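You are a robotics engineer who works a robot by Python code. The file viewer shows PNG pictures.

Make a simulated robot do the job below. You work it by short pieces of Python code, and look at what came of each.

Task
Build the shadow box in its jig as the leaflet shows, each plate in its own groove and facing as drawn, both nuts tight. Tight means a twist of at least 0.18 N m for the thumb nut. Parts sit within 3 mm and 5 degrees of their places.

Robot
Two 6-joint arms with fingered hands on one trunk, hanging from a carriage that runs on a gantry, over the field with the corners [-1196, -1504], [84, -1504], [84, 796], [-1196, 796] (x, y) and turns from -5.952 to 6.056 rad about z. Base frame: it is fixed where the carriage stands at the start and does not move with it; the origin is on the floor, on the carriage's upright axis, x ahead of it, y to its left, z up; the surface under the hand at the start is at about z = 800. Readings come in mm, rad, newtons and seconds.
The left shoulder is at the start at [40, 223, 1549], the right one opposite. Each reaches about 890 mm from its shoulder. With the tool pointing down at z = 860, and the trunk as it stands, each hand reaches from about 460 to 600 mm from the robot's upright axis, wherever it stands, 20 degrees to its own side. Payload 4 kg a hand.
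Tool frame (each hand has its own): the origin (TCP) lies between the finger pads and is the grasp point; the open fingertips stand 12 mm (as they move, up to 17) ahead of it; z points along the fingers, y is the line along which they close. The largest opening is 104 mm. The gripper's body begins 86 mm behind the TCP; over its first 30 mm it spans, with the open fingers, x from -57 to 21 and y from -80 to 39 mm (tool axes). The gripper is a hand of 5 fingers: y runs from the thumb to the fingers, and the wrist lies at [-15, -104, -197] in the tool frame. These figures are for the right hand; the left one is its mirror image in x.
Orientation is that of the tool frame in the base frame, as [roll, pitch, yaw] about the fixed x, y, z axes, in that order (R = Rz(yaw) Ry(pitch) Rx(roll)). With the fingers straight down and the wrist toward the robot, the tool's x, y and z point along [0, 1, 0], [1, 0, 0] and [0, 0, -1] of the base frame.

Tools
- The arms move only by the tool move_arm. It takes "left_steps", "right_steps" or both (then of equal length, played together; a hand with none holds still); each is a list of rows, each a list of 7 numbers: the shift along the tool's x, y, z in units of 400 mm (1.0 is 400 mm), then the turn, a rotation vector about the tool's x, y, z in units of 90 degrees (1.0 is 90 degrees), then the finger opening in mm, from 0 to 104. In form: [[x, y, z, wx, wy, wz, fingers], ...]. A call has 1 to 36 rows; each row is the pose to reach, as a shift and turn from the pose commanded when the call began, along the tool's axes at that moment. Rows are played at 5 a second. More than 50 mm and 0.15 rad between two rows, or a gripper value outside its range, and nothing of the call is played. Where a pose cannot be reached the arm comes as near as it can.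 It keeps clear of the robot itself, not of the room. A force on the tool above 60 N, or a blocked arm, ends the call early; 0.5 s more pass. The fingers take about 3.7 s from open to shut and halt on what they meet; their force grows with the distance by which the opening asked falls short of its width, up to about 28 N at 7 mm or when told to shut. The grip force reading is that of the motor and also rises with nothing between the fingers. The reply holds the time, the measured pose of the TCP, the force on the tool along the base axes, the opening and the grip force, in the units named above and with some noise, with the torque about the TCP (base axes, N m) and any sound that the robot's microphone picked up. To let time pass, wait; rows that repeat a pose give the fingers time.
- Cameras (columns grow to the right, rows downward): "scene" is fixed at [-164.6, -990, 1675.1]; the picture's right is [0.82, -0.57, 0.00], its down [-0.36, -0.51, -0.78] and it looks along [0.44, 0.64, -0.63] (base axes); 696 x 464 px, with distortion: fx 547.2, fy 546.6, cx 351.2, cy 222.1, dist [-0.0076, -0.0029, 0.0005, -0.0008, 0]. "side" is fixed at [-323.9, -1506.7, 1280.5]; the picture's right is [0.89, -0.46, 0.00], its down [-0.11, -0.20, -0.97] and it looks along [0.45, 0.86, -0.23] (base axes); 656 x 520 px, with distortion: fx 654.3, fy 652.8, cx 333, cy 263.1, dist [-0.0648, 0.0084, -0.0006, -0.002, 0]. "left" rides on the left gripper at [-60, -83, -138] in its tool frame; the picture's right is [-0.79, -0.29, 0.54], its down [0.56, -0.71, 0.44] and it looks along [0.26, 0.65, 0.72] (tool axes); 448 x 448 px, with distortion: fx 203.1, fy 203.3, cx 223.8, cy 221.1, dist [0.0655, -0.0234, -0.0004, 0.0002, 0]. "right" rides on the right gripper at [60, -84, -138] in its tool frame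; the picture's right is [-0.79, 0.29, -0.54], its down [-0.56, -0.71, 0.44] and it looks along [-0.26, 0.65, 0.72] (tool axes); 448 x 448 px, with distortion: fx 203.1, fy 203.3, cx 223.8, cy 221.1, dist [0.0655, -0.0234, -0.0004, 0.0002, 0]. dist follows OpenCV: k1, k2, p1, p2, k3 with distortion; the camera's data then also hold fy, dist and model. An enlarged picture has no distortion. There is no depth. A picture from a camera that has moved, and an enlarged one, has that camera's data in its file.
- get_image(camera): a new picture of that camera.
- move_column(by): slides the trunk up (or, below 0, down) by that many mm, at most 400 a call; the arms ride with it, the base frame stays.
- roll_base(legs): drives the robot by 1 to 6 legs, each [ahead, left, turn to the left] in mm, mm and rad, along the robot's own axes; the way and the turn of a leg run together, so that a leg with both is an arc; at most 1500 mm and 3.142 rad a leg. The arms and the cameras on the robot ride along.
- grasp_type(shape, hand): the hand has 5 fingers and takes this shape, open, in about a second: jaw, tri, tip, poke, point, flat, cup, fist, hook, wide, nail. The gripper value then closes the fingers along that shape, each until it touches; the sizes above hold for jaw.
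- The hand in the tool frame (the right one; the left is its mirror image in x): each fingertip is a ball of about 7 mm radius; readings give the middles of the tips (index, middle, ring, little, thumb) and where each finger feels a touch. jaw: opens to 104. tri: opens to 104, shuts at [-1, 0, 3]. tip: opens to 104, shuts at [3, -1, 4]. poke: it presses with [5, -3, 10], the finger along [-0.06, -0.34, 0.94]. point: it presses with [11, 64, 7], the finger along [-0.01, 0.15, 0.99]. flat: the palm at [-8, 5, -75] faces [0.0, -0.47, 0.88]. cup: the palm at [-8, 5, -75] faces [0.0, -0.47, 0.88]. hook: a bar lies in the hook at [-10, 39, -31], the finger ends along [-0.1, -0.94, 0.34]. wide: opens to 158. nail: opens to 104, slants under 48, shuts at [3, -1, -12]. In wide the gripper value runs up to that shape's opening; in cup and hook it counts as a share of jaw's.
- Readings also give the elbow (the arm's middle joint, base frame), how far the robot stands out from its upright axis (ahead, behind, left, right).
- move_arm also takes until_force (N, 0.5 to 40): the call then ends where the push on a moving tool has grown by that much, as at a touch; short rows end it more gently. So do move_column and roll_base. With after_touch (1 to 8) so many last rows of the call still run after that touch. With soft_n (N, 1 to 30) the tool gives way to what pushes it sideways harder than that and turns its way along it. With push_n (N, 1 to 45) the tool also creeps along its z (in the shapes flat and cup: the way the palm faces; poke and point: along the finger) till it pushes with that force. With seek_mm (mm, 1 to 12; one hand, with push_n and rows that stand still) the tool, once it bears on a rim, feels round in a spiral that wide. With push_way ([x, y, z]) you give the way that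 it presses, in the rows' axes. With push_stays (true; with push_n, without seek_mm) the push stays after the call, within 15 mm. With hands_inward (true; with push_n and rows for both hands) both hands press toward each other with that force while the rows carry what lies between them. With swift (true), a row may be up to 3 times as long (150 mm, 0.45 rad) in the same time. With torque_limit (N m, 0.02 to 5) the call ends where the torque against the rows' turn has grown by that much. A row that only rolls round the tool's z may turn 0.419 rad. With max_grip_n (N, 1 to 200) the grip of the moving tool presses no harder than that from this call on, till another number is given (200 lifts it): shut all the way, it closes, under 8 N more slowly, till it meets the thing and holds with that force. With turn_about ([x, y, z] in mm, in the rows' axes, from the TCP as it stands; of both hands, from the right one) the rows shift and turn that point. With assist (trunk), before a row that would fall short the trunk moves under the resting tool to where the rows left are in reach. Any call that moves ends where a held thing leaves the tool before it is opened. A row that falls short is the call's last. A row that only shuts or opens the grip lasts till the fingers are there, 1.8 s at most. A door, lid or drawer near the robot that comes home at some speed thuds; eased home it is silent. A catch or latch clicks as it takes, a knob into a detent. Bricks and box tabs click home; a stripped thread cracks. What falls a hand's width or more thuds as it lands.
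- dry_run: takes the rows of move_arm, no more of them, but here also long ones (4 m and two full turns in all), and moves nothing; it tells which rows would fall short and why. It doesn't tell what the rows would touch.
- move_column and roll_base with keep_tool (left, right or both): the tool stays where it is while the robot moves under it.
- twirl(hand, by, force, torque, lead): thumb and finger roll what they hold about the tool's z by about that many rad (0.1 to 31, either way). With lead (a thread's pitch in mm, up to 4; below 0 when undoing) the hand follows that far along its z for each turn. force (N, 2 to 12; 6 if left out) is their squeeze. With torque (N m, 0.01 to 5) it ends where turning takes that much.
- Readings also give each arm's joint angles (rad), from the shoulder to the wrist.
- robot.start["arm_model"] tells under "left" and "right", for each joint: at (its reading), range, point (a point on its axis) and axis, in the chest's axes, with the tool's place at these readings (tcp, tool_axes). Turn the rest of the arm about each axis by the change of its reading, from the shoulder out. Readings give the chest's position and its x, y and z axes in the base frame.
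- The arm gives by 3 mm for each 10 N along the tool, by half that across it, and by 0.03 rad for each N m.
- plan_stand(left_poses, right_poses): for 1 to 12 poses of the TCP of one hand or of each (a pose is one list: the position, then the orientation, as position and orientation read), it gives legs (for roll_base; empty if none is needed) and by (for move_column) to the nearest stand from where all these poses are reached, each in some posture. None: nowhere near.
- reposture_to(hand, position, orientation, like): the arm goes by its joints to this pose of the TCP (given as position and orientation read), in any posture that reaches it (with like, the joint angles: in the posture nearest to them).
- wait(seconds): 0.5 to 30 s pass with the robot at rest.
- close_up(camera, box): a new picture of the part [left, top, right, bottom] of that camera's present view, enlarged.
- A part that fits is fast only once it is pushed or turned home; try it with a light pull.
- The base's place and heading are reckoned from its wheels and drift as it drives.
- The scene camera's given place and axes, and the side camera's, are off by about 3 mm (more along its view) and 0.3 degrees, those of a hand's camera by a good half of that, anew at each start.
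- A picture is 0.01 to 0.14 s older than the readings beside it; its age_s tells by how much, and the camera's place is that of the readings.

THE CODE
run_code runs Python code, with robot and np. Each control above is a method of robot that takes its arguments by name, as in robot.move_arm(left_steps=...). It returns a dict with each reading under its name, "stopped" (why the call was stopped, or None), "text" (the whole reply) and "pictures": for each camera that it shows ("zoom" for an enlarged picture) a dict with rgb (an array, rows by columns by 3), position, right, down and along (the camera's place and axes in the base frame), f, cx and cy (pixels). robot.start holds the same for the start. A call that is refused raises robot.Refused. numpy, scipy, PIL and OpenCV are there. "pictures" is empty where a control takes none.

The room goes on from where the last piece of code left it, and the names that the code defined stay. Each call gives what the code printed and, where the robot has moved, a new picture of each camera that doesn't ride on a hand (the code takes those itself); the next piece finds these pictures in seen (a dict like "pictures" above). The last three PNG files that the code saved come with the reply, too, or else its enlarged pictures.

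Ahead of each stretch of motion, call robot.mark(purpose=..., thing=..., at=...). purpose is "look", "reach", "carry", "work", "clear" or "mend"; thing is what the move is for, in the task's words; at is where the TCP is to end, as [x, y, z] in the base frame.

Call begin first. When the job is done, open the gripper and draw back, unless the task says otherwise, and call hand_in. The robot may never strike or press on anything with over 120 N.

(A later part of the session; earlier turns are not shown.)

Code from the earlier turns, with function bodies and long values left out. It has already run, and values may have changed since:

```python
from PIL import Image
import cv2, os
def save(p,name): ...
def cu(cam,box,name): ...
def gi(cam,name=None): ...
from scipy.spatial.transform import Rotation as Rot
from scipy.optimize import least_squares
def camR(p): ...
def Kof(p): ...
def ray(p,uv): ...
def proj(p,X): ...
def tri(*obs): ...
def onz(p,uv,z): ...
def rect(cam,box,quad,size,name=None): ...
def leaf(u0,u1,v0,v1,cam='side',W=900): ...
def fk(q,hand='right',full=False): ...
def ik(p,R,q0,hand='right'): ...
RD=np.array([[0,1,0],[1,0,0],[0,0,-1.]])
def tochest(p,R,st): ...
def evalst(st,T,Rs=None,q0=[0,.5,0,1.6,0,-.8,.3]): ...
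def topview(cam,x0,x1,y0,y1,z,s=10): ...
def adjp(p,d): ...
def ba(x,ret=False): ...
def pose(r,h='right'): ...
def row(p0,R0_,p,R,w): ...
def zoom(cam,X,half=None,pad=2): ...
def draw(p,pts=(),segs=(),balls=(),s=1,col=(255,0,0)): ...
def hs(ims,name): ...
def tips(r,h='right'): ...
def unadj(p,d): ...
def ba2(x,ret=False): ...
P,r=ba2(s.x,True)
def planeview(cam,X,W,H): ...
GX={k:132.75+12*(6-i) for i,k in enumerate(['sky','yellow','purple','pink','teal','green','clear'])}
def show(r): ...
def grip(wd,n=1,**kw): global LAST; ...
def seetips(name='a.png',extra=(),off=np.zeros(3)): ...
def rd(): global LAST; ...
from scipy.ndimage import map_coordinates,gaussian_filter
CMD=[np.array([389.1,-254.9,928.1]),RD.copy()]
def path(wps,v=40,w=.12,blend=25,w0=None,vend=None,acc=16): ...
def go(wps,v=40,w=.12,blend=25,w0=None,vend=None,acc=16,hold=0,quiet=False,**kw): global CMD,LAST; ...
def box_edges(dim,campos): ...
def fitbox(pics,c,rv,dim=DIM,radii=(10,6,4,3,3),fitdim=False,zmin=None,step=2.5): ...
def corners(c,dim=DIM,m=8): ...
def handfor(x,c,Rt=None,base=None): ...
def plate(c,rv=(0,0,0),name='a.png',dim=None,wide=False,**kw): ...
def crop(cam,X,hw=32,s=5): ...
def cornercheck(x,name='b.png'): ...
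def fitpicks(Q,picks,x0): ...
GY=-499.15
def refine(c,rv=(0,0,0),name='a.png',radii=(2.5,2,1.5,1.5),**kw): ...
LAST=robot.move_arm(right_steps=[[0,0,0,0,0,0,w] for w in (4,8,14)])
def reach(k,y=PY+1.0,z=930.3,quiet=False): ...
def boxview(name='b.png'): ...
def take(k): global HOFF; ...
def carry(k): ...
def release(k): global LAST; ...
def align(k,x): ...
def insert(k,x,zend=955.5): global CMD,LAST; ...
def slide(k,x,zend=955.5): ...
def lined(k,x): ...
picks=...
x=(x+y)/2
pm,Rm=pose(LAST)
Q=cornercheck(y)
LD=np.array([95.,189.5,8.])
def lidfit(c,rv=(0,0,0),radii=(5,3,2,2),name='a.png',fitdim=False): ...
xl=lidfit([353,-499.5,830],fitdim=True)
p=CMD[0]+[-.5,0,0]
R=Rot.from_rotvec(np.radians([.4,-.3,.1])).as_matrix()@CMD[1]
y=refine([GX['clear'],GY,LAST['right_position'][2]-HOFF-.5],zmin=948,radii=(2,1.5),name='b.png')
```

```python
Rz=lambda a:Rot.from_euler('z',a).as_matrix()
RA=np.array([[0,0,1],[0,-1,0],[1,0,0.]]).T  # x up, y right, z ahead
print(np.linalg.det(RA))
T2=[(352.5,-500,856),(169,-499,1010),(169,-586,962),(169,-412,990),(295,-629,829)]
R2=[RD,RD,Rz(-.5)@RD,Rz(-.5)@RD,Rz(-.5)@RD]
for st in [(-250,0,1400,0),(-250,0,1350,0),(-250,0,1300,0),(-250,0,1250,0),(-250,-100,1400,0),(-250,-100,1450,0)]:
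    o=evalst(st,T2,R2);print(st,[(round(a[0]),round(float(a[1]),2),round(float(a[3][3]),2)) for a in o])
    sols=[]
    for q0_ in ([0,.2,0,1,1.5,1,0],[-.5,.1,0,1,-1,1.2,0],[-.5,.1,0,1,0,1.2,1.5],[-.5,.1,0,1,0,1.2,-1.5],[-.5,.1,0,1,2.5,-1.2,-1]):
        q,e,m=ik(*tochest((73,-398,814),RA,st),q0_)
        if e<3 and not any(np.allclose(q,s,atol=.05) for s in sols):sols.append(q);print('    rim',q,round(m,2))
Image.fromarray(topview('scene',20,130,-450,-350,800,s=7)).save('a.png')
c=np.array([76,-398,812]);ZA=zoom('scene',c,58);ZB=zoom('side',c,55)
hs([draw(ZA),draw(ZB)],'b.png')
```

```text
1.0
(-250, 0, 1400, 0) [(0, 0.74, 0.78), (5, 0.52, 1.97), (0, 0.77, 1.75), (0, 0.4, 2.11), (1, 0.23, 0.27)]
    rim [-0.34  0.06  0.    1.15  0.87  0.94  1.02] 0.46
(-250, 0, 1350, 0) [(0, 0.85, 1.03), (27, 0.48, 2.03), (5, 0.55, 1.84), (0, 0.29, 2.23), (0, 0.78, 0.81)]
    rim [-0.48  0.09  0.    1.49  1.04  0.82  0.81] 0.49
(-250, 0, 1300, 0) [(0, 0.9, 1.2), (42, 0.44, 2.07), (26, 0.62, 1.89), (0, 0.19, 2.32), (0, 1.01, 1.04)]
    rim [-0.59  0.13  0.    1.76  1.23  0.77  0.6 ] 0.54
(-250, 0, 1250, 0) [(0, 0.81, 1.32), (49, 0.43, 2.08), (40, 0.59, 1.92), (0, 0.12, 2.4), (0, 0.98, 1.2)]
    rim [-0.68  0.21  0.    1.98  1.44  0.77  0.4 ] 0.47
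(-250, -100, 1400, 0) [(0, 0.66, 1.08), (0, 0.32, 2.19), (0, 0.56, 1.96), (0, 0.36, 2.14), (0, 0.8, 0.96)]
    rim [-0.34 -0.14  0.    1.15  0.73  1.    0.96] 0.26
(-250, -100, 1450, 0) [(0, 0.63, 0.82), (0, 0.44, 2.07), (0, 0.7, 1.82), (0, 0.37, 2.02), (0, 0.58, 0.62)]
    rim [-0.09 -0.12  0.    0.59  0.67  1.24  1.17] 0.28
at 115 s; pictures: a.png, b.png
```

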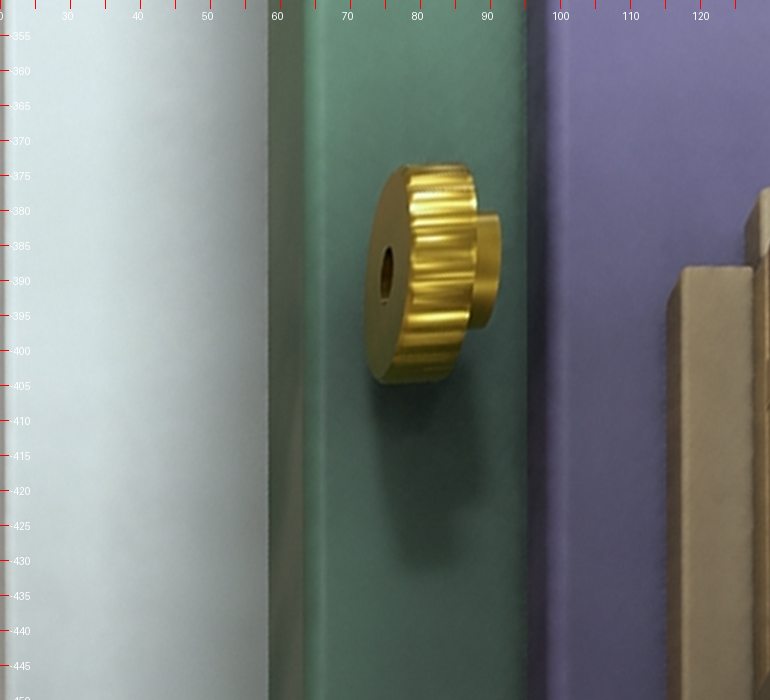

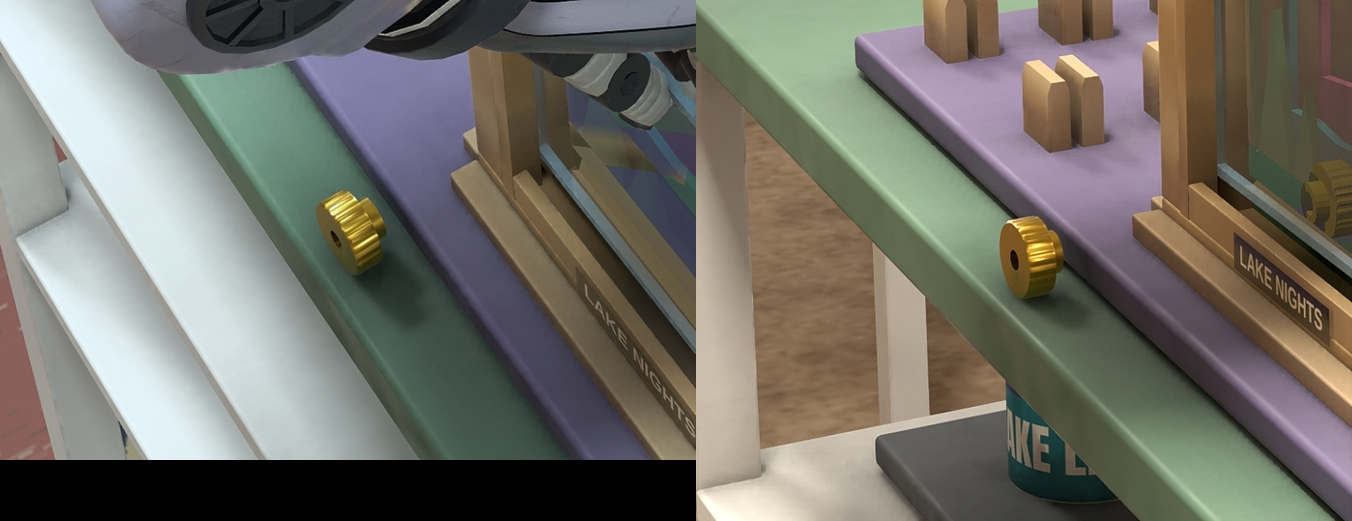

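```python
st=(-250,-90,1425,0)
o=evalst(st,T2+[(169,-586,962),(169,-412,990),(295,-629,829)],R2+[RD]*3);print([(round(a[0]),round(float(a[1]),2),round(float(a[3][3]),2)) for a in o])
assert max(a[0] for a in o)<1
release('clear')
KN=np.array([353.0,-497.4,857.3])
robot.mark(purpose='reach',thing='lid',at=[float(v) for v in KN])
p=CMD[0]
go([([p[0],p[1],1000],CMD[1],24),([KN[0],KN[1],1008],RD,42)],w0=14,blend=22,vend=8)
boxview('c.png')
p0=pose(LAST)[0]
LAST=robot.roll_base(legs=[[0,-90,0]],keep_tool='right');show(LAST)
LAST=robot.move_column(by=-122);show(LAST)
CMD=[pose(LAST)[0],RD.copy()]
A,B=seetips()
```

```text
[(0, 0.66, 0.94), (0, 0.39, 2.12), (0, 0.64, 1.87), (0, 0.41, 2.08), (0, 0.74, 0.78), (0, 0.67, 1.85), (0, 0.36, 2.15), (0, 0.64, 0.67)]
[] 14.7 None
t 119.1 stop None p [352.8, -498.7, 1008.8] o [3.14, -0.002, 1.569] F [0.4, -0.4, 0.3] M [-0.02, 0.0, 0.02] w 42.4 g 0.1
    right_fingertips: [[7.9, 27.9, 3.2], [-10.1, 28.0, 4.6], [-25.7, -6.7, -55.7], [-41.6, -10.0, -61.7], [0.3, -28.7, 3.0]]
    right_joint angles: [0.55, 0.415, 0.0, 0.812, 0.593, -0.799, -0.394]
    right joints allow a turn about the tool's z of: [1.396, -0.349]
    robot x, y, heading: [-248.5, 0.6, -0.002]
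    chest position: [-249.6, -0.1, 1547.6]
    err [-0.2 -1.3  0.8]
t 121.6 stop None p [352.7, -499.0, 1008.8] o [3.138, 0.0, 1.569] F [-0.8, -0.8, 0.5] M [0.0, 0.02, 0.0] w 42.8 g 0.0
    right_fingertips: [[7.9, 27.9, 3.2], [-10.1, 28.0, 4.6], [-25.7, -6.7, -55.7], [-41.6, -10.0, -61.7], [0.3, -28.7, 3.0]]
    right_joint angles: [0.415, 0.274, 0.0, 1.084, 0.349, -0.873, -0.161]
    robot x, y, heading: [-247.9, -94.5, 0.001]
    chest position: [-249.1, -91.0, 1548.9]
t 123.6 stop None p [353.5, -497.9, 887.0] o [3.138, 0.0, 1.569] F [0.0, 0.1, 0.8] M [0.02, 0.04, 0.02] w 42.8 g 0.0
    right_fingertips: [[7.9, 27.9, 3.2], [-10.1, 28.0, 4.6], [-25.7, -6.7, -55.7], [-41.6, -10.0, -61.7], [0.3, -28.7, 3.0]]
    right_joint angles: [0.414, 0.274, 0.0, 1.089, 0.347, -0.876, -0.159]
    robot x, y, heading: [-247.9, -94.5, 0.001]
    chest position: [-249.7, -89.4, 1425.7]
at 124 s; pictures: scene, side, c.png, a.png
```

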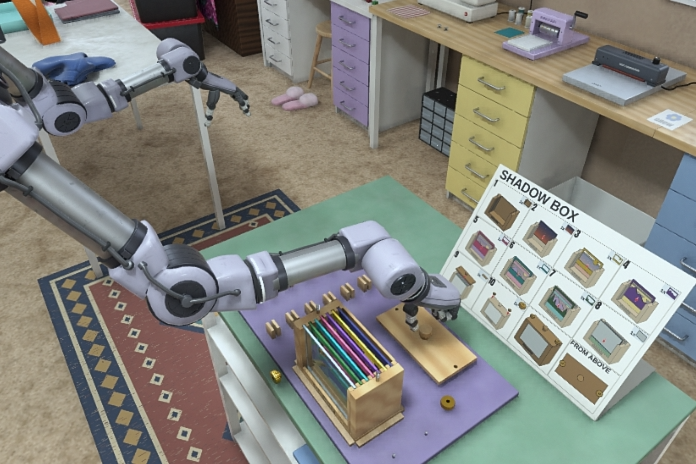

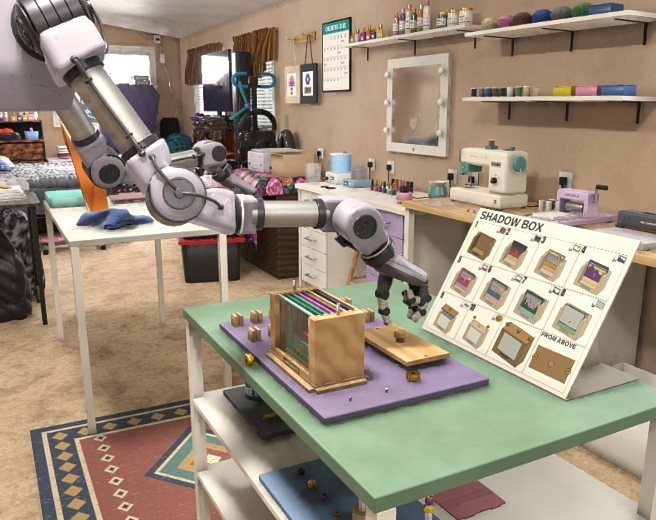

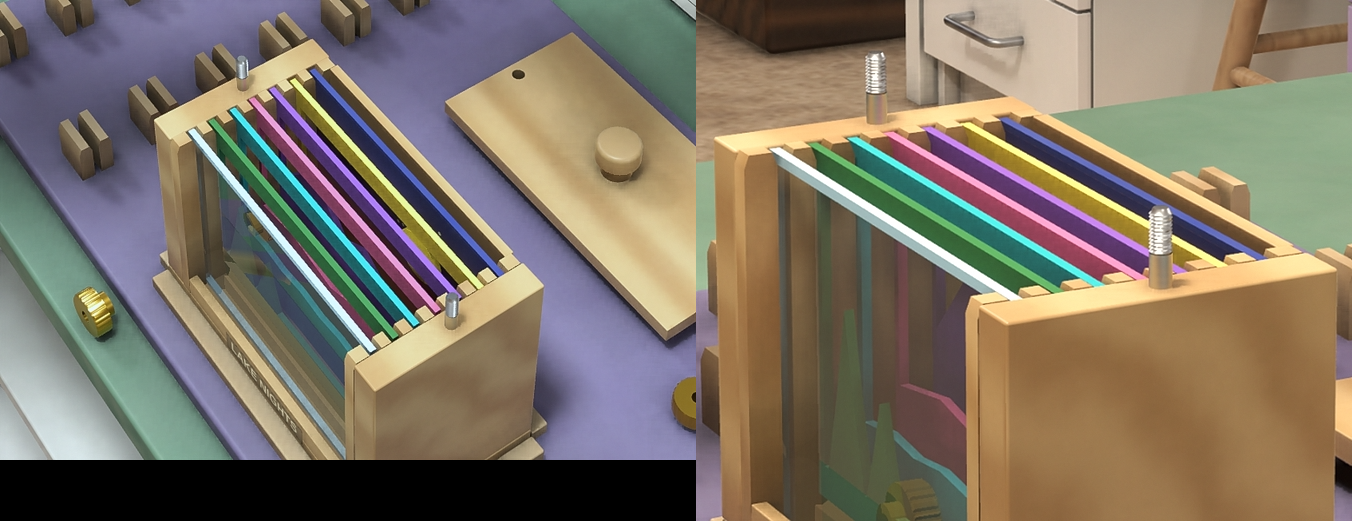

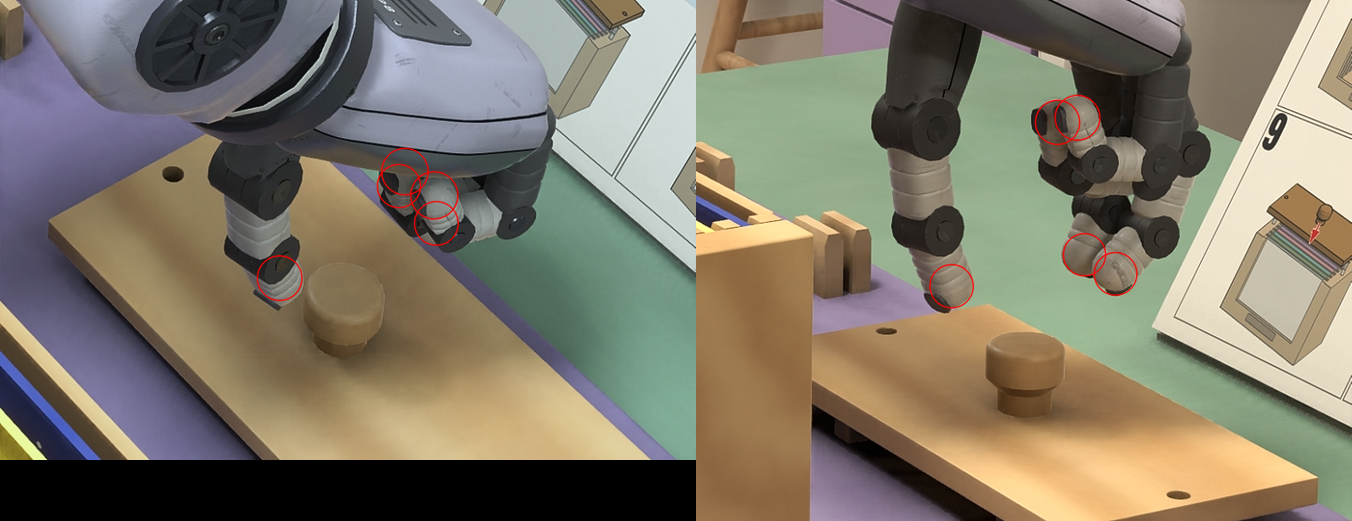

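```python
LD=xl[6:9].copy()
go([(KN,RD,36)],w0=42,v=16,vend=6)
grip(0,1,max_grip_n=18)
y=lidfit(xl[:3],xl[3:6],radii=(10,6,4,2,2),name='b.png')
assert all(LAST['right_touch'][i] is not None for i in(0,1,4))
```

```text
t 124.7 stop None p [351.5, -498.3, 857.1] o [3.138, 0.0, 1.569] F [-0.7, -0.3, 0.5] M [-0.02, 0.04, 0.0] w 33.6 g 0.1
    right_fingertips: [[7.2, 23.9, 3.7], [-10.4, 24.1, 4.1], [-25.7, -6.7, -55.7], [-41.6, -10.0, -61.7], [-0.3, -22.7, 3.7]]
    right_joint angles: [0.443, 0.258, 0.0, 0.955, 0.363, -0.775, -0.208]
    right joints allow a turn about the tool's z of: [1.396, -0.524]
    robot x, y, heading: [-247.9, -94.5, 0.001]
    chest position: [-249.8, -89.5, 1425.7]
    err [-1.5 -0.9 -0.2]
t 126.2 stop None p [351.6, -498.0, 856.7] o [3.138, 0.0, 1.569] F [-0.9, 0.2, 1.4] M [0.02, 0.01, -0.03] w 16.7 g 17.3
    right_mean force: [0.09, 0.27, 0.56]
    right_fingertips: [[6.3, 15.6, 3.5], [-9.9, 15.6, 4.0], [-25.3, -6.6, -59.4], [-42.0, -9.7, -65.0], [0.3, -16.7, 3.4]]
    right_touch: [[4.7, 11.6, 5.5], [-7.8, 11.1, 3.8], -, -, [-0.9, -11.7, 3.3]]
    right_joint angles: [0.443, 0.257, 0.0, 0.953, 0.361, -0.775, -0.208]
    right joints allow a turn about the tool's z of: [1.396, -0.524]
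    robot x, y, heading: [-247.9, -94.5, 0.001]
    chest position: [-249.8, -89.4, 1425.7]
[ 351.6  -499.46  829.19] [ 0.12 -0.01  0.26] [ 95.56 189.48   8.52] (580, 603)
at 126 s; pictures: scene, side, b.png
```

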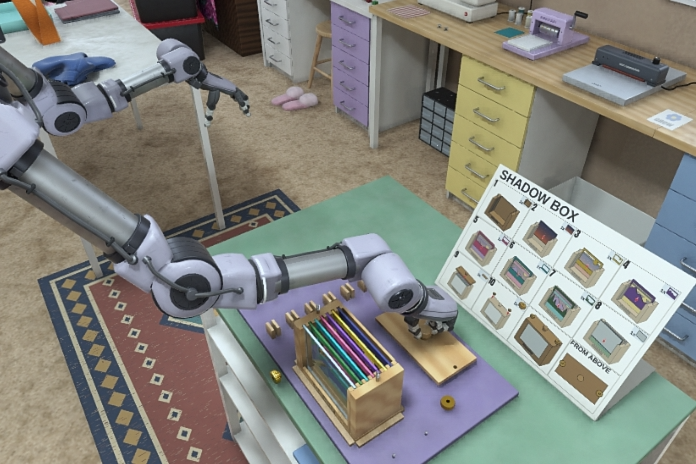

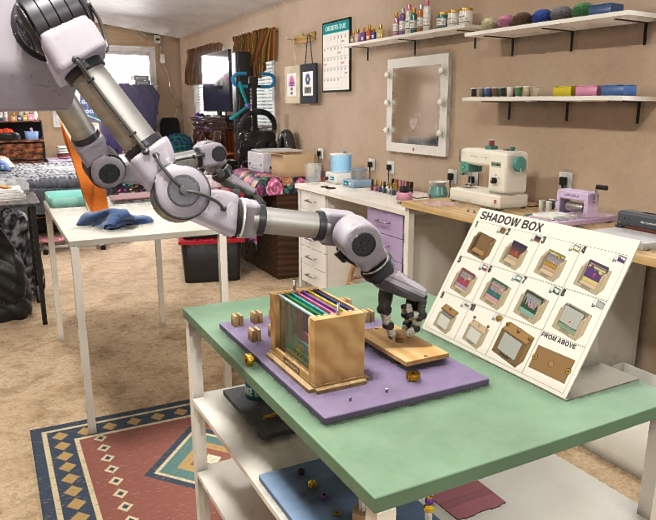

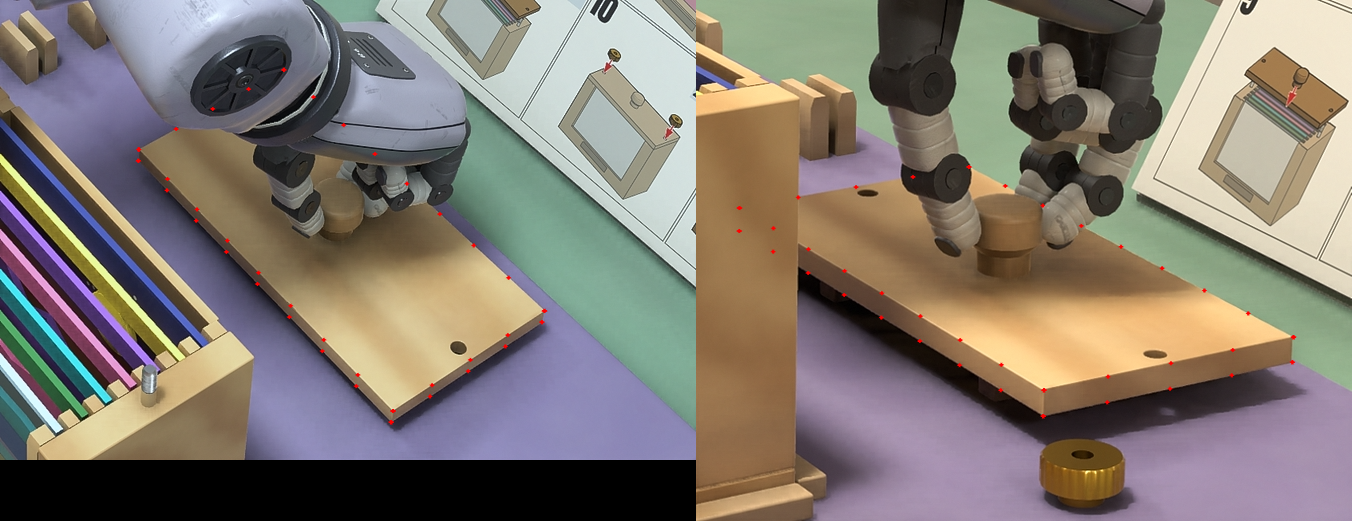

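```python
QS={};ims=[]
for k in('fst','nst'):
    for cam in('scene','side'):
        q=crop(cam,P[k]);QS[k,cam]=q;ims.append(draw(q,pts=[P[k]]))
hs(ims,'c.png')
LC_=np.array([168.6,-499.2])
robot.mark(purpose='carry',thing='lid',at=[169,-497.6,972.3])
CMD[0]=CMD[0]+[-.8,-.4,-.3]
p=CMD[0]
go([([p[0],p[1],1012],RD,0),([169,-497.6,1012],RD,0),([169,-497.6,1001],RD,0)],blend=35,vend=5,acc=14)
x=lidfit([168.6,-499.2,973.3],radii=(14,8,5,3,2,2))
```

```text
t 129.0 stop None p [168.7, -497.2, 999.3] o [3.138, 0.0, 1.569] F [-0.8, -0.3, -0.8] M [0.01, 0.0, -0.01] w 15.1 g 17.9
    right_fingertips: [[6.3, 15.6, 3.5], [-10.0, 15.0, 3.6], [-26.9, -4.9, -64.7], [-42.5, -7.7, -70.0], [0.3, -16.7, 3.4]]
    right_touch: [[4.8, 11.6, 5.0], [-8.2, 11.1, 3.7], -, -, [-0.9, -12.0, 2.5]]
    right_joint angles: [-0.288, 0.719, 0.0, 2.098, 0.457, -1.079, 0.389]
    right joints allow a turn about the tool's z of: [1.92, -1.92]
    robot x, y, heading: [-247.9, -94.5, 0.001]
    chest position: [-249.8, -89.4, 1425.7]
    err [-0.3  0.4 -1.7]
[ 168.32 -499.62  972.  ] [-0.8   0.81  1.36] [ 95.56 189.48   8.52] (601, 629)
at 129 s; pictures: scene, side, c.png, a.png
```

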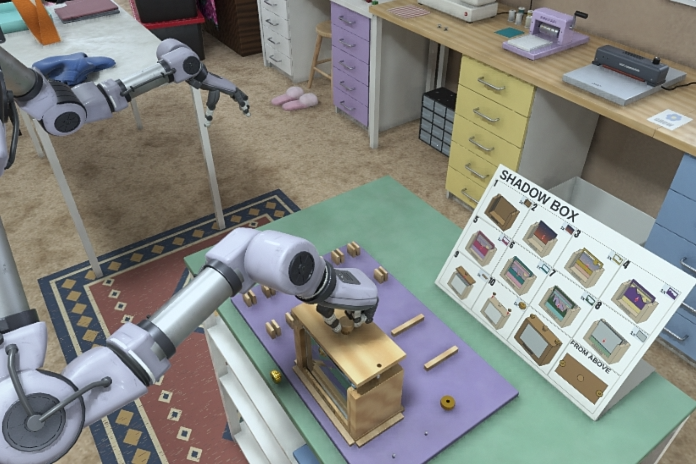

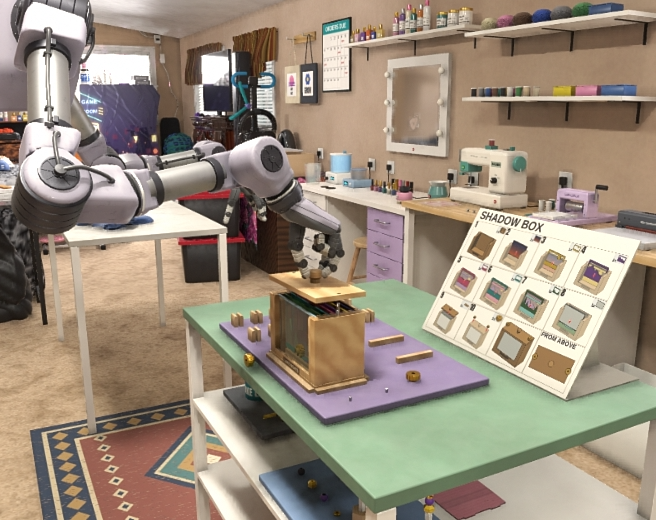

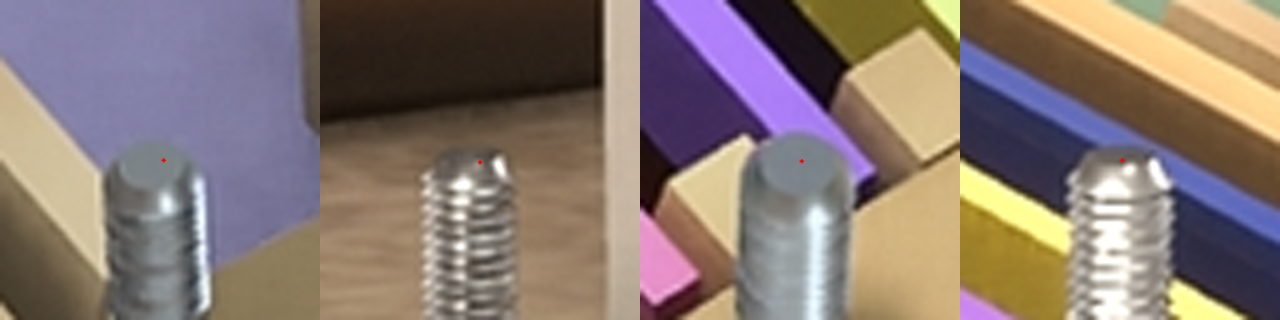

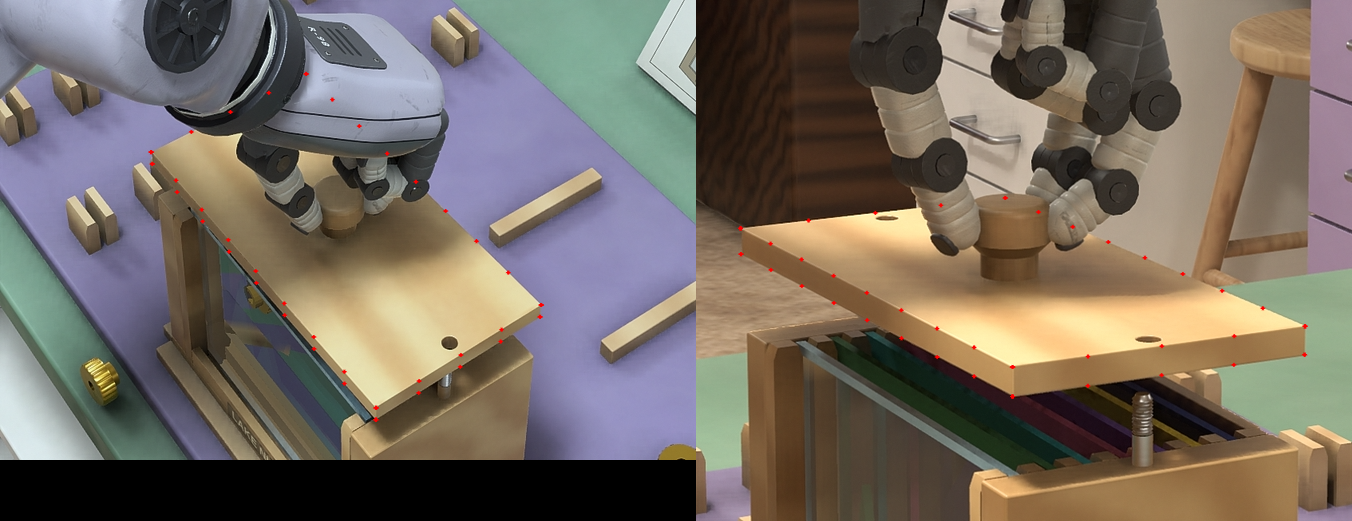

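```python
SF,e1=tri((QS['fst','scene'],(155,165)),(QS['fst','side'],(149,155)));SN,e2=tri((QS['nst','scene'],(158,163)),(QS['nst','side'],(160,152)))
print(SF,SN,e1,e2)
SM=(SF+SN)/2;yaw=np.arctan2(SN[0]-SF[0],SF[1]-SN[1]);print(SM,np.degrees(yaw))
RL=Rot.from_rotvec([.002,0,yaw]).as_matrix()
p,R=handfor(x,[SM[0],SM[1]+.2,968],RL)
go([(p,R,0)],v=8,w=.04)
x=lidfit([SM[0],SM[1],968],radii=(6,4,3,2,2))
```

```text
[ 167.7  -412.96  966.18] [ 168.63 -586.17  966.18] [0.03, 0.03] [0.08, 0.08]
[ 168.17 -499.57  966.18] 0.3093831028479092
t 129.6 stop None p [168.1, -496.9, 997.1] o [3.132, -0.016, 1.551] F [0.6, 0.3, -1.4] M [-0.02, 0.02, 0.02] w 15.1 g 18.0
    right_fingertips: [[7.2, 14.9, 5.7], [-10.0, 15.0, 3.6], [-26.9, -4.7, -65.8], [-43.0, -7.3, -71.2], [1.1, -17.2, 3.1]]
    right_touch: [[5.0, 10.3, 5.0], [-7.8, 11.3, 4.5], -, -, [-0.6, -12.4, 3.0]]
    right_joint angles: [-0.302, 0.719, 0.0, 2.089, 0.45, -1.049, 0.414]
    right joints allow a turn about the tool's z of: [1.92, -1.92]
    robot x, y, heading: [-247.9, -94.5, 0.001]
    chest position: [-249.9, -89.3, 1425.7]
    err [-0.37  0.93  0.06]
[ 167.39 -499.39  968.05] [-0.11  0.39 -0.72] [ 95.56 189.48   8.52] (575, 631)
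at 130 s; pictures: scene, side, a.png
```

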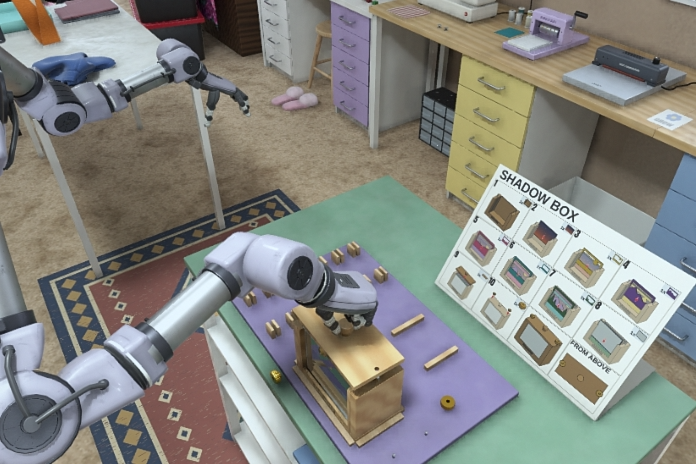

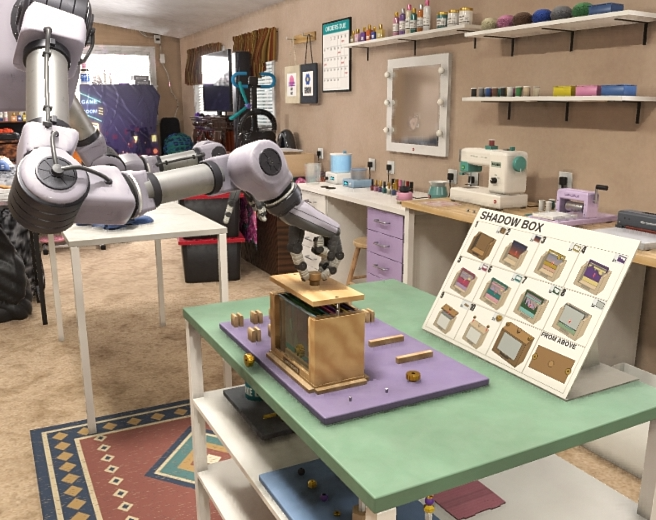

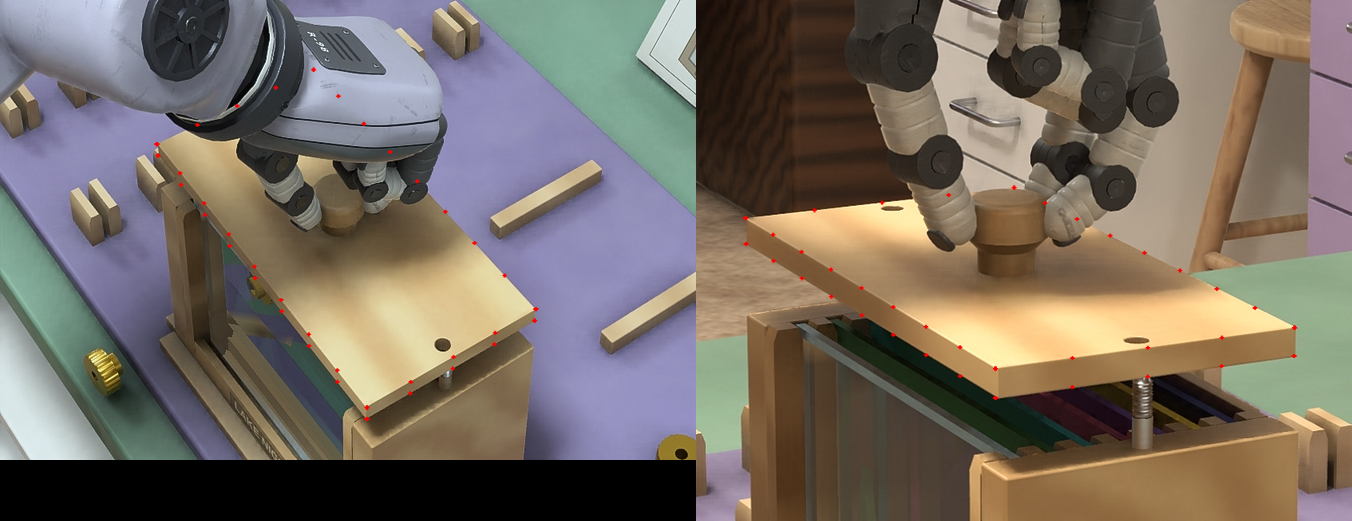

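```python
p,R=handfor(x,[SM[0],SM[1]+.2,967.2],RL)
go([(p,R,0)],v=8,w=.04)
x=lidfit([SM[0],SM[1],967.2],radii=(6,4,3,2,2))
def holeerr(x):
    R=Rot.from_rotvec(x[3:6]);return (x[:3]+R.apply([0,86.4,0])-SF),(x[:3]+R.apply([0,-86.8,0])-SN)
ef,en=holeerr(x);print(ef,en)
if max(np.linalg.norm(ef[:2]),np.linalg.norm(en[:2]))<1.1:
    p=CMD[0]-np.r_[(ef+en)[:2]/2*.6,0]
    go([(p-[0,0,26],CMD[1],0)],v=3,acc=1.2,vend=2,until_force=5)
    x=lidfit([SM[0],SM[1],LAST['right_position'][2]-28.5],radii=(8,5,3,2,2),name='b.png')
```

```text
t 130.2 stop None p [168.0, -498.7, 993.3] o [3.119, -0.019, 1.569] F [0.2, 0.5, -1.3] M [0.01, 0.02, 0.0] w 15.1 g 18.1
    right_fingertips: [[7.2, 14.9, 5.7], [-10.0, 15.0, 3.6], [-27.3, -3.4, -65.2], [-43.2, -7.4, -70.0], [1.1, -17.2, 3.1]]
    right_touch: [[5.6, 11.4, 5.5], [-7.8, 10.7, 3.8], -, -, [0.3, -12.3, 3.4]]
    right_joint angles: [-0.311, 0.73, 0.0, 2.082, 0.463, -1.018, 0.4]
    right joints allow a turn about the tool's z of: [1.92, -1.92]
    robot x, y, heading: [-247.9, -94.5, 0.001]
    chest position: [-249.8, -89.4, 1425.7]
    err [-1.02 -0.8  -2.9 ]
[ 168.88 -499.76  966.39] [ 0.08  0.03 -1.33] [ 95.56 189.48   8.52] (595, 641)
[ 3.2  -0.42  0.33] [-1.77 -0.36  0.09]
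at 130 s; pictures: scene, side, a.png
```

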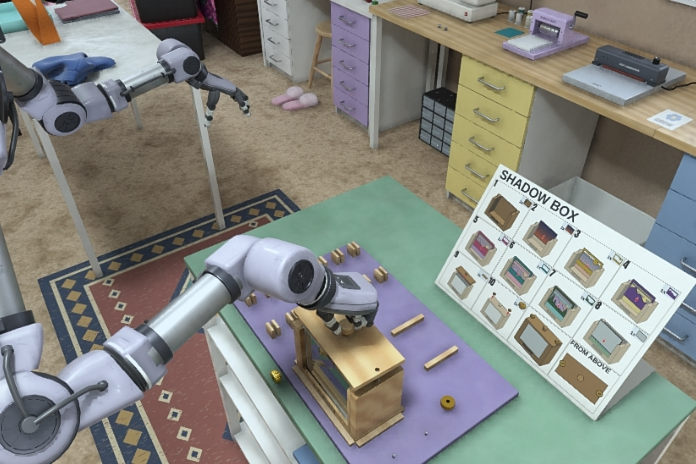

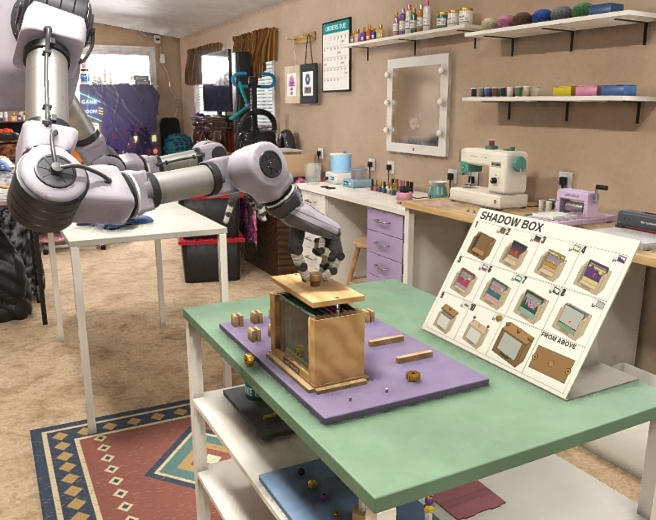

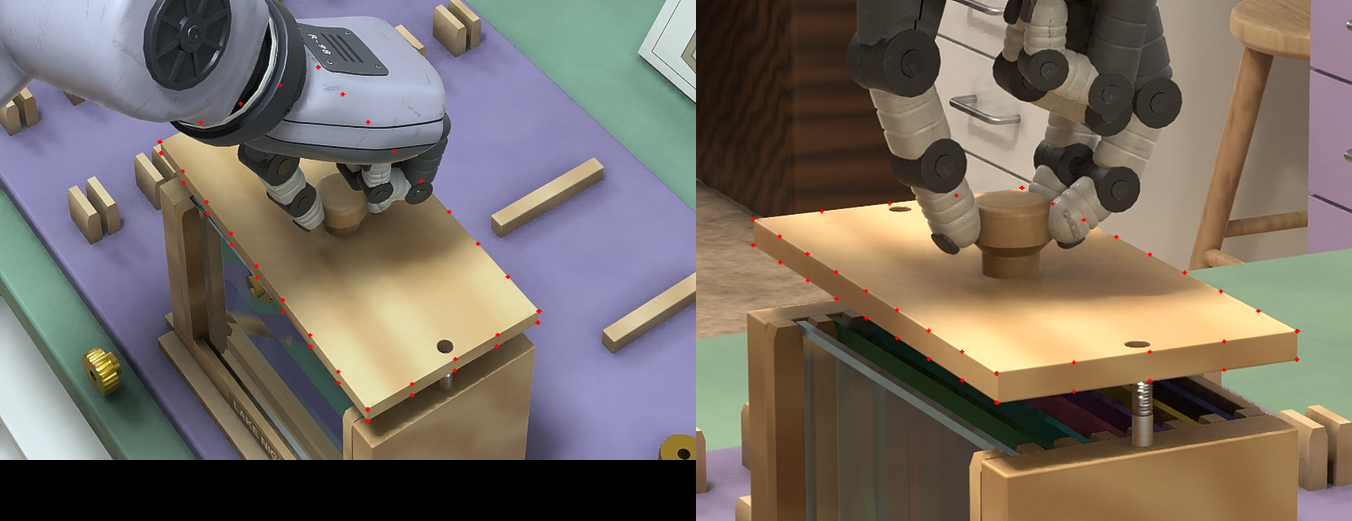

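```python
LAST=robot.wait(seconds=1.0);show(LAST)
x=lidfit(x[:3],x[3:6],radii=(6,4,3,2,2));print(holeerr(x))
```

```text
t 131.2 stop None p [167.9, -498.6, 993.3] o [3.119, -0.019, 1.569] F [0.4, 0.4, -0.7] M [-0.02, 0.04, -0.01] w 14.7 g 17.2
    right_mean force: [-0.19, -0.2, -1.05]
    right_fingertips: [[7.2, 14.9, 5.7], [-10.0, 15.0, 3.6], [-27.3, -3.4, -65.2], [-43.2, -7.4, -70.0], [0.3, -16.6, 2.7]]
    right_touch: [[5.5, 11.3, 5.6], [-8.5, 10.9, 4.0], -, -, [0.4, -12.6, 3.4]]
    right_joint angles: [-0.311, 0.73, 0.0, 2.082, 0.463, -1.018, 0.4]
    robot x, y, heading: [-247.9, -94.5, 0.001]
    chest position: [-249.9, -89.4, 1425.7]
[ 168.8  -500.26  966.57] [-0.34 -0.32  0.37] [ 95.56 189.48   8.52] (554, 638)
(array([ 0.55, -0.9 , -0.12]), array([ 0.72, -0.89,  0.9 ]))
at 131 s; pictures: scene, side, a.png
```

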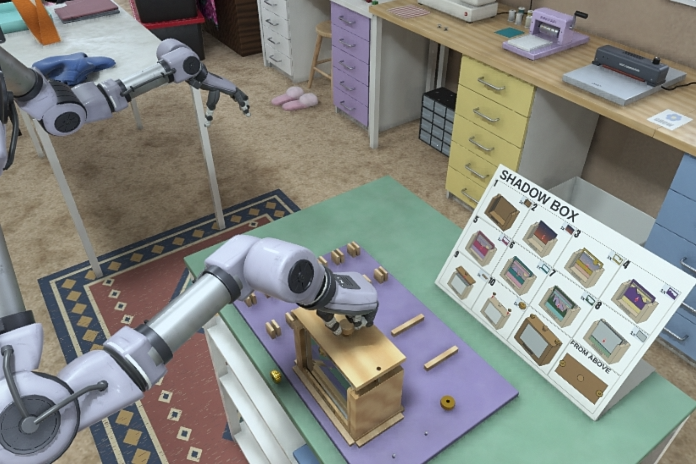

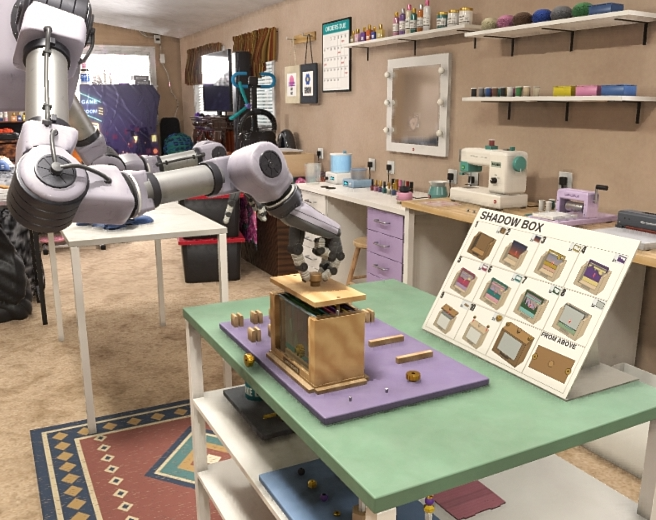

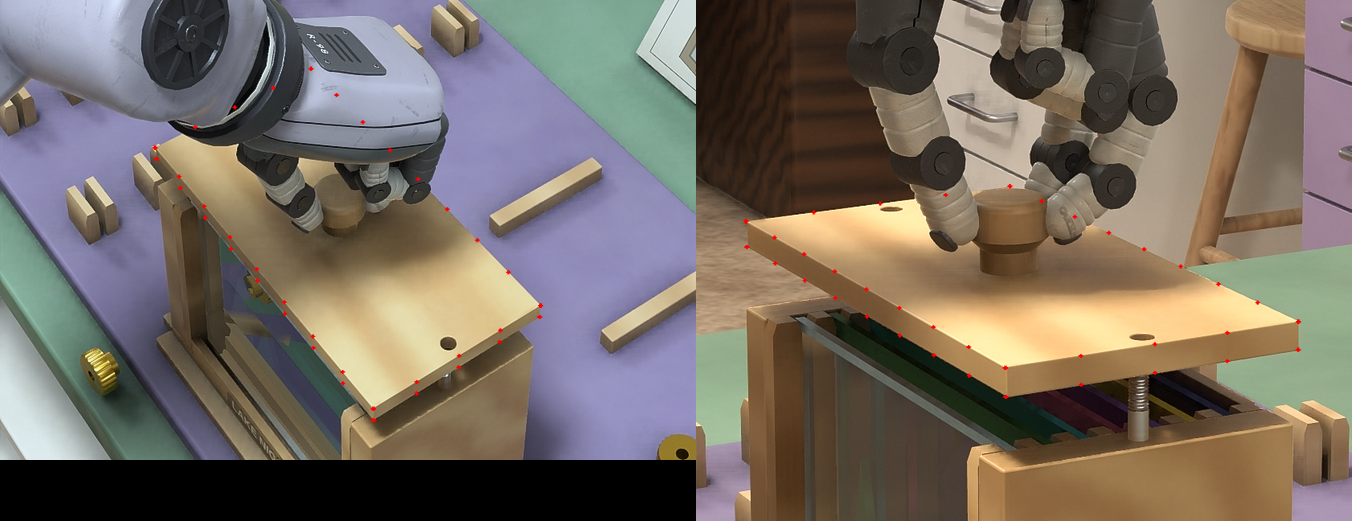

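```python
p=CMD[0]+[-.5,.7,-.5]
go([(p,CMD[1],0),(p-[0,0,24],CMD[1],0)],v=3,acc=1.0,vend=2,blend=.4,until_force=5)
x=lidfit([SM[0],SM[1],LAST['right_position'][2]-27.5],radii=(8,5,3,2,2))
```

```text
t 134.0 stop stopped in row 10 (right hand): the force on the tool changed by as much as was asked; the commanded pose now lies on the row's line, as far along as the tool got p [167.6, -496.4, 972.7] o [3.119, -0.019, 1.569] F [-0.3, 1.5, 0.2] M [-0.01, 0.06, 0.01] w 14.8 g 18.4
    right_fingertips: [[7.2, 14.9, 5.7], [-10.0, 15.0, 3.6], [-27.3, -3.4, -65.2], [-43.2, -7.4, -70.0], [0.3, -16.6, 2.7]]
    right_touch: [[4.5, 11.5, 5.3], [-8.2, 11.1, 4.4], -, -, [-0.9, -11.8, 3.2]]
    right_joint angles: [-0.298, 0.66, 0.0, 2.032, 0.438, -0.998, 0.337]
    right joints allow a turn about the tool's z of: [1.92, -1.92]
    robot x, y, heading: [-247.9, -94.5, 0.001]
    chest position: [-249.8, -89.4, 1425.6]
    stopped in row 10 (right hand): the force on the tool changed by as much as was asked; the commanded pose now lies on the row's line, as far along as the tool got
    err [-0.92  0.8   1.  ]
[ 168.44 -498.58  945.29] [0.18 0.02 0.53] [ 95.56 189.48   8.52] (606, 638)
at 134 s; pictures: scene, side, a.png
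```

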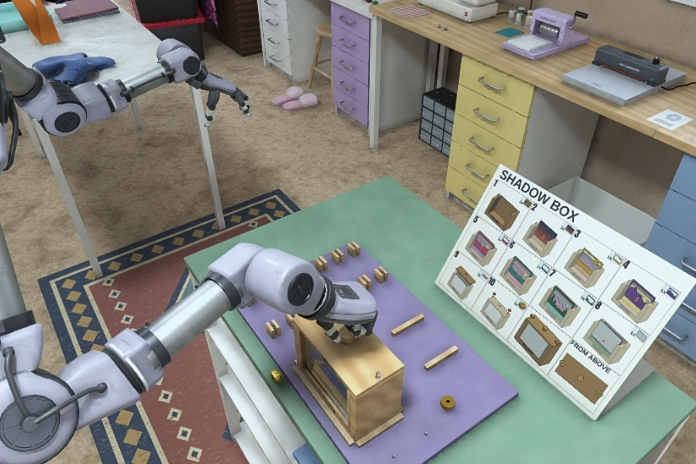

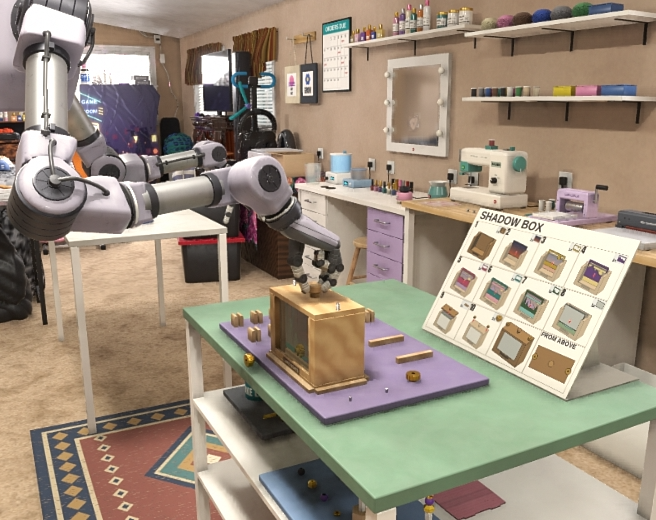

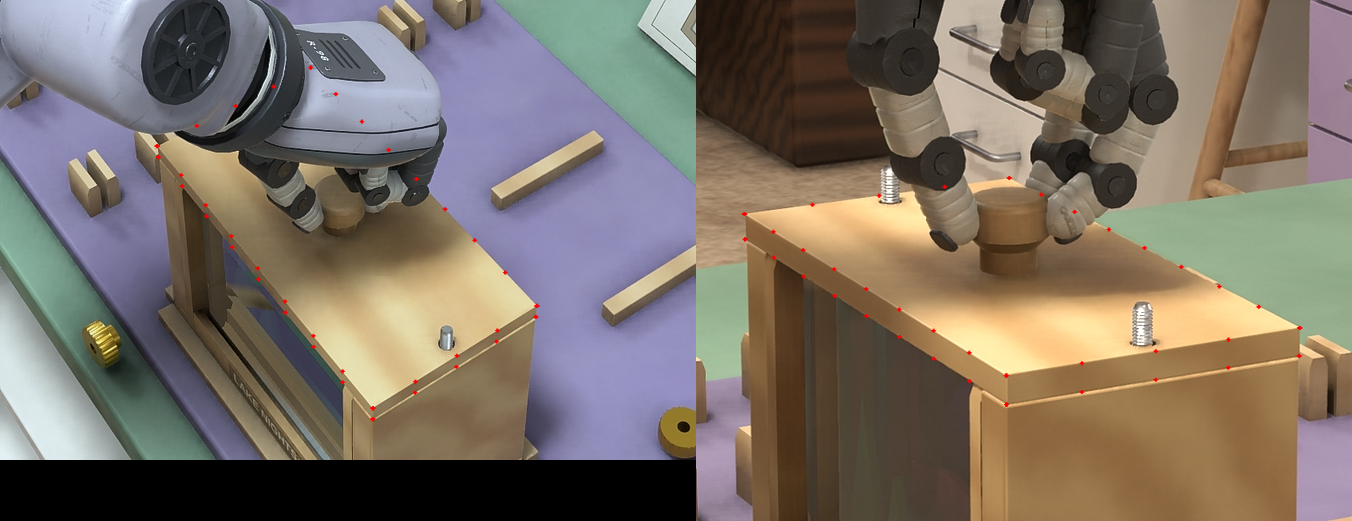

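```python
ND=np.array([13.,9.5,8.,13.5,3.3])  # knurl radius, knurl height, hub radius, whole height, bore radius
def nutframe(x,R0n):
    return Rot.from_rotvec(R0n@np.array([x[3],x[4],0])).as_matrix()@R0n
def nutpts(x,R0n,S):
    """S rows: (radius index, depth index or -1, depth share, angle)"""
    d=x[5:];R=nutframe(x,R0n)
    r=d[S[:,0].astype(int)];z=-(S[:,1]*d[1]+S[:,2]*d[3])
    return np.c_[r*np.cos(S[:,3]),r*np.sin(S[:,3]),z]@R.T+x[:3]
def nutsamples(x,R0n,cam):
    R=nutframe(x,R0n);c=R.T@(cam-x[:3]);a0=np.arctan2(c[1],c[0]);el=c[2]/np.hypot(c[0],c[1]);d=x[5:];S=[];T=[]
    def add(s,t):S.append(s);T.append(t)
    for a in np.arange(0,6.28,.1):add((0,0,0,a),(0,0,0,a+.01))
    for a in np.arange(0,6.28,.2):add((4,0,0,a),(4,0,0,a+.01))
    for a in a0+np.arange(-1.5,1.51,.1):add((0,1,0,a),(0,1,0,a+.01))
    for a in a0+np.arange(-1.5,1.51,.12):
        q=d[2]*np.array([np.cos(a),np.sin(a)])+(d[3]-d[1])/el*np.array([np.cos(a0),np.sin(a0)])
        if np.linalg.norm(q)>d[0]+1.5:add((2,0,1,a),(2,0,1,a+.01))
    for a in(a0-np.pi/2,a0+np.pi/2):
        for t in np.arange(.1,.91,.1):add((0,t,0,a),(0,t+.01,0,a))
    return np.array(S),np.array(T)
def nutfit(c,R0n=np.eye(3),t=(0,0),radii=(8,5,3,2,2),fitdim=False,name='a.png',cams=('scene','side'),pics=None):
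    x=np.r_[c,t,ND].astype(float)
    pics=pics or [zoom(cam,c,58 if cam=='scene' else 55) for cam in cams]
    def feat(p):
        a=gaussian_filter(np.asarray(p['rgb']).astype(float),(.7,.7,0));s=a.sum(2)+30
        return np.dstack([500*(a[...,0]+a[...,1]-2*a[...,2])/s,500*(a[...,0]-a[...,1])/s,70*np.log(s)])
    G=[feat(p) for p in pics]
    for rad in radii:
        M=[]
        for p,g in zip(pics,G):
            S,T=nutsamples(x,R0n,p['position']);uv=proj(p,nutpts(x,R0n,S));d=proj(p,nutpts(x,R0n,T))-uv;d/=np.linalg.norm(d,axis=1)[:,None];nn=np.c_[-d[:,1],d[:,0]]
            s=np.arange(-rad-1,rad+1.01,.25);pp=uv[:,None]+s[None,:,None]*nn[:,None]
            val=np.stack([map_coordinates(g[...,k],[pp[...,1],pp[...,0]],order=1,mode='nearest') for k in range(3)],-1)
            gr=np.linalg.norm(val[:,8:]-val[:,:-8],axis=-1);s=s[4:-4];j=(gr*np.exp(-.5*(s/rad)**2)).argmax(1)
            ok=(gr[np.arange(len(j)),j]>10)&(j>0)&(j<len(s)-1);M.append((p,S[ok],(uv+s[j][:,None]*nn)[ok],nn[ok]))
        k=10 if fitdim else 5;xp=x.copy()
        def f(y):
            xx=x.copy();xx[:k]=y
            return np.concatenate([((proj(p,nutpts(xx,R0n,S))-Q)*N).sum(1) for p,S,Q,N in M]+[.05*(y-xp[:k])])
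        r=least_squares(f,x[:k],loss='cauchy',f_scale=max(.7,rad/5),x_scale=([1]*3+[.05]*2+[1]*5)[:k]);x[:k]=r.x
    ims=[]
    for p in pics:
        S,_=nutsamples(x,R0n,p['position']);u=np.round(proj(p,x[:3]-5*R0n[:,2])[0]).astype(int);hw=80;s=4;q=dict(p)
        a=np.pad(np.asarray(p['rgb']).astype(np.uint8),((hw,hw),(hw,hw),(0,0)))[u[1]:u[1]+2*hw,u[0]:u[0]+2*hw]
        q['rgb']=cv2.resize(a,None,fx=s,fy=s,interpolation=cv2.INTER_CUBIC);q['f']=p['f']*s;q['cx']=(p['cx']-(u[0]-hw)+.5)*s-.5;q['cy']=(p['cy']-(u[1]-hw)+.5)*s-.5
        ims.append(draw(q,pts=nutpts(x,R0n,S[::3])))
    if name:hs(ims,name)
    ax=nutframe(x,R0n)[:,2]
    print('top',x[:3],'axis',np.round(ax,3).tolist(),'foot',x[:3]-ax*x[8],'dim',x[5:],int((abs(r.fun)<1).sum()),len(r.fun));return x,ax
n2,a2=nutfit(P['nut2'],radii=(3,2,2,2),fitdim=True)
ND=n2[5:].copy()
RN1=Rot.from_euler('y',-90,degrees=True).as_matrix()
n1,a1=nutfit(P['nut1'],RN1,radii=(4,3,2,2),name='b.png')
for yw in(0,.3,.5,.7):
    o=evalst((-250,-89.4,1425.7,0),[(295,-632,830)],[Rz(yw)@RD]);print(yw,o[0][0],o[0][3])
```

```text
top [ 295.2  -629.2   830.96] axis [0.007, 0.013, 1.0] foot [ 295.09 -629.39  816.73] dim [12.32  9.22  6.37 14.23  3.2 ] 301 323
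top [  71.26 -399.09  814.65] axis [-0.999, -0.041, -0.007] foot [  85.48 -398.5   814.76] dim [12.32  9.22  6.37 14.23  3.2 ] 325 345
0 2.57773967503264e-13 [ 0.51  0.49  0.    0.65  0.83 -0.68 -0.64]
0.3 8.830590637250625 [ 0.7   0.52  0.    0.35  1.09 -0.78 -1.22]
0.5 20.73546401601126 [ 0.7   0.53  0.    0.36  1.12 -0.87 -1.41]
0.7 32.81981112420943 [ 0.71  0.54  0.    0.36  1.12 -0.96 -1.57]
at 134 s; pictures: a.png, b.png
```

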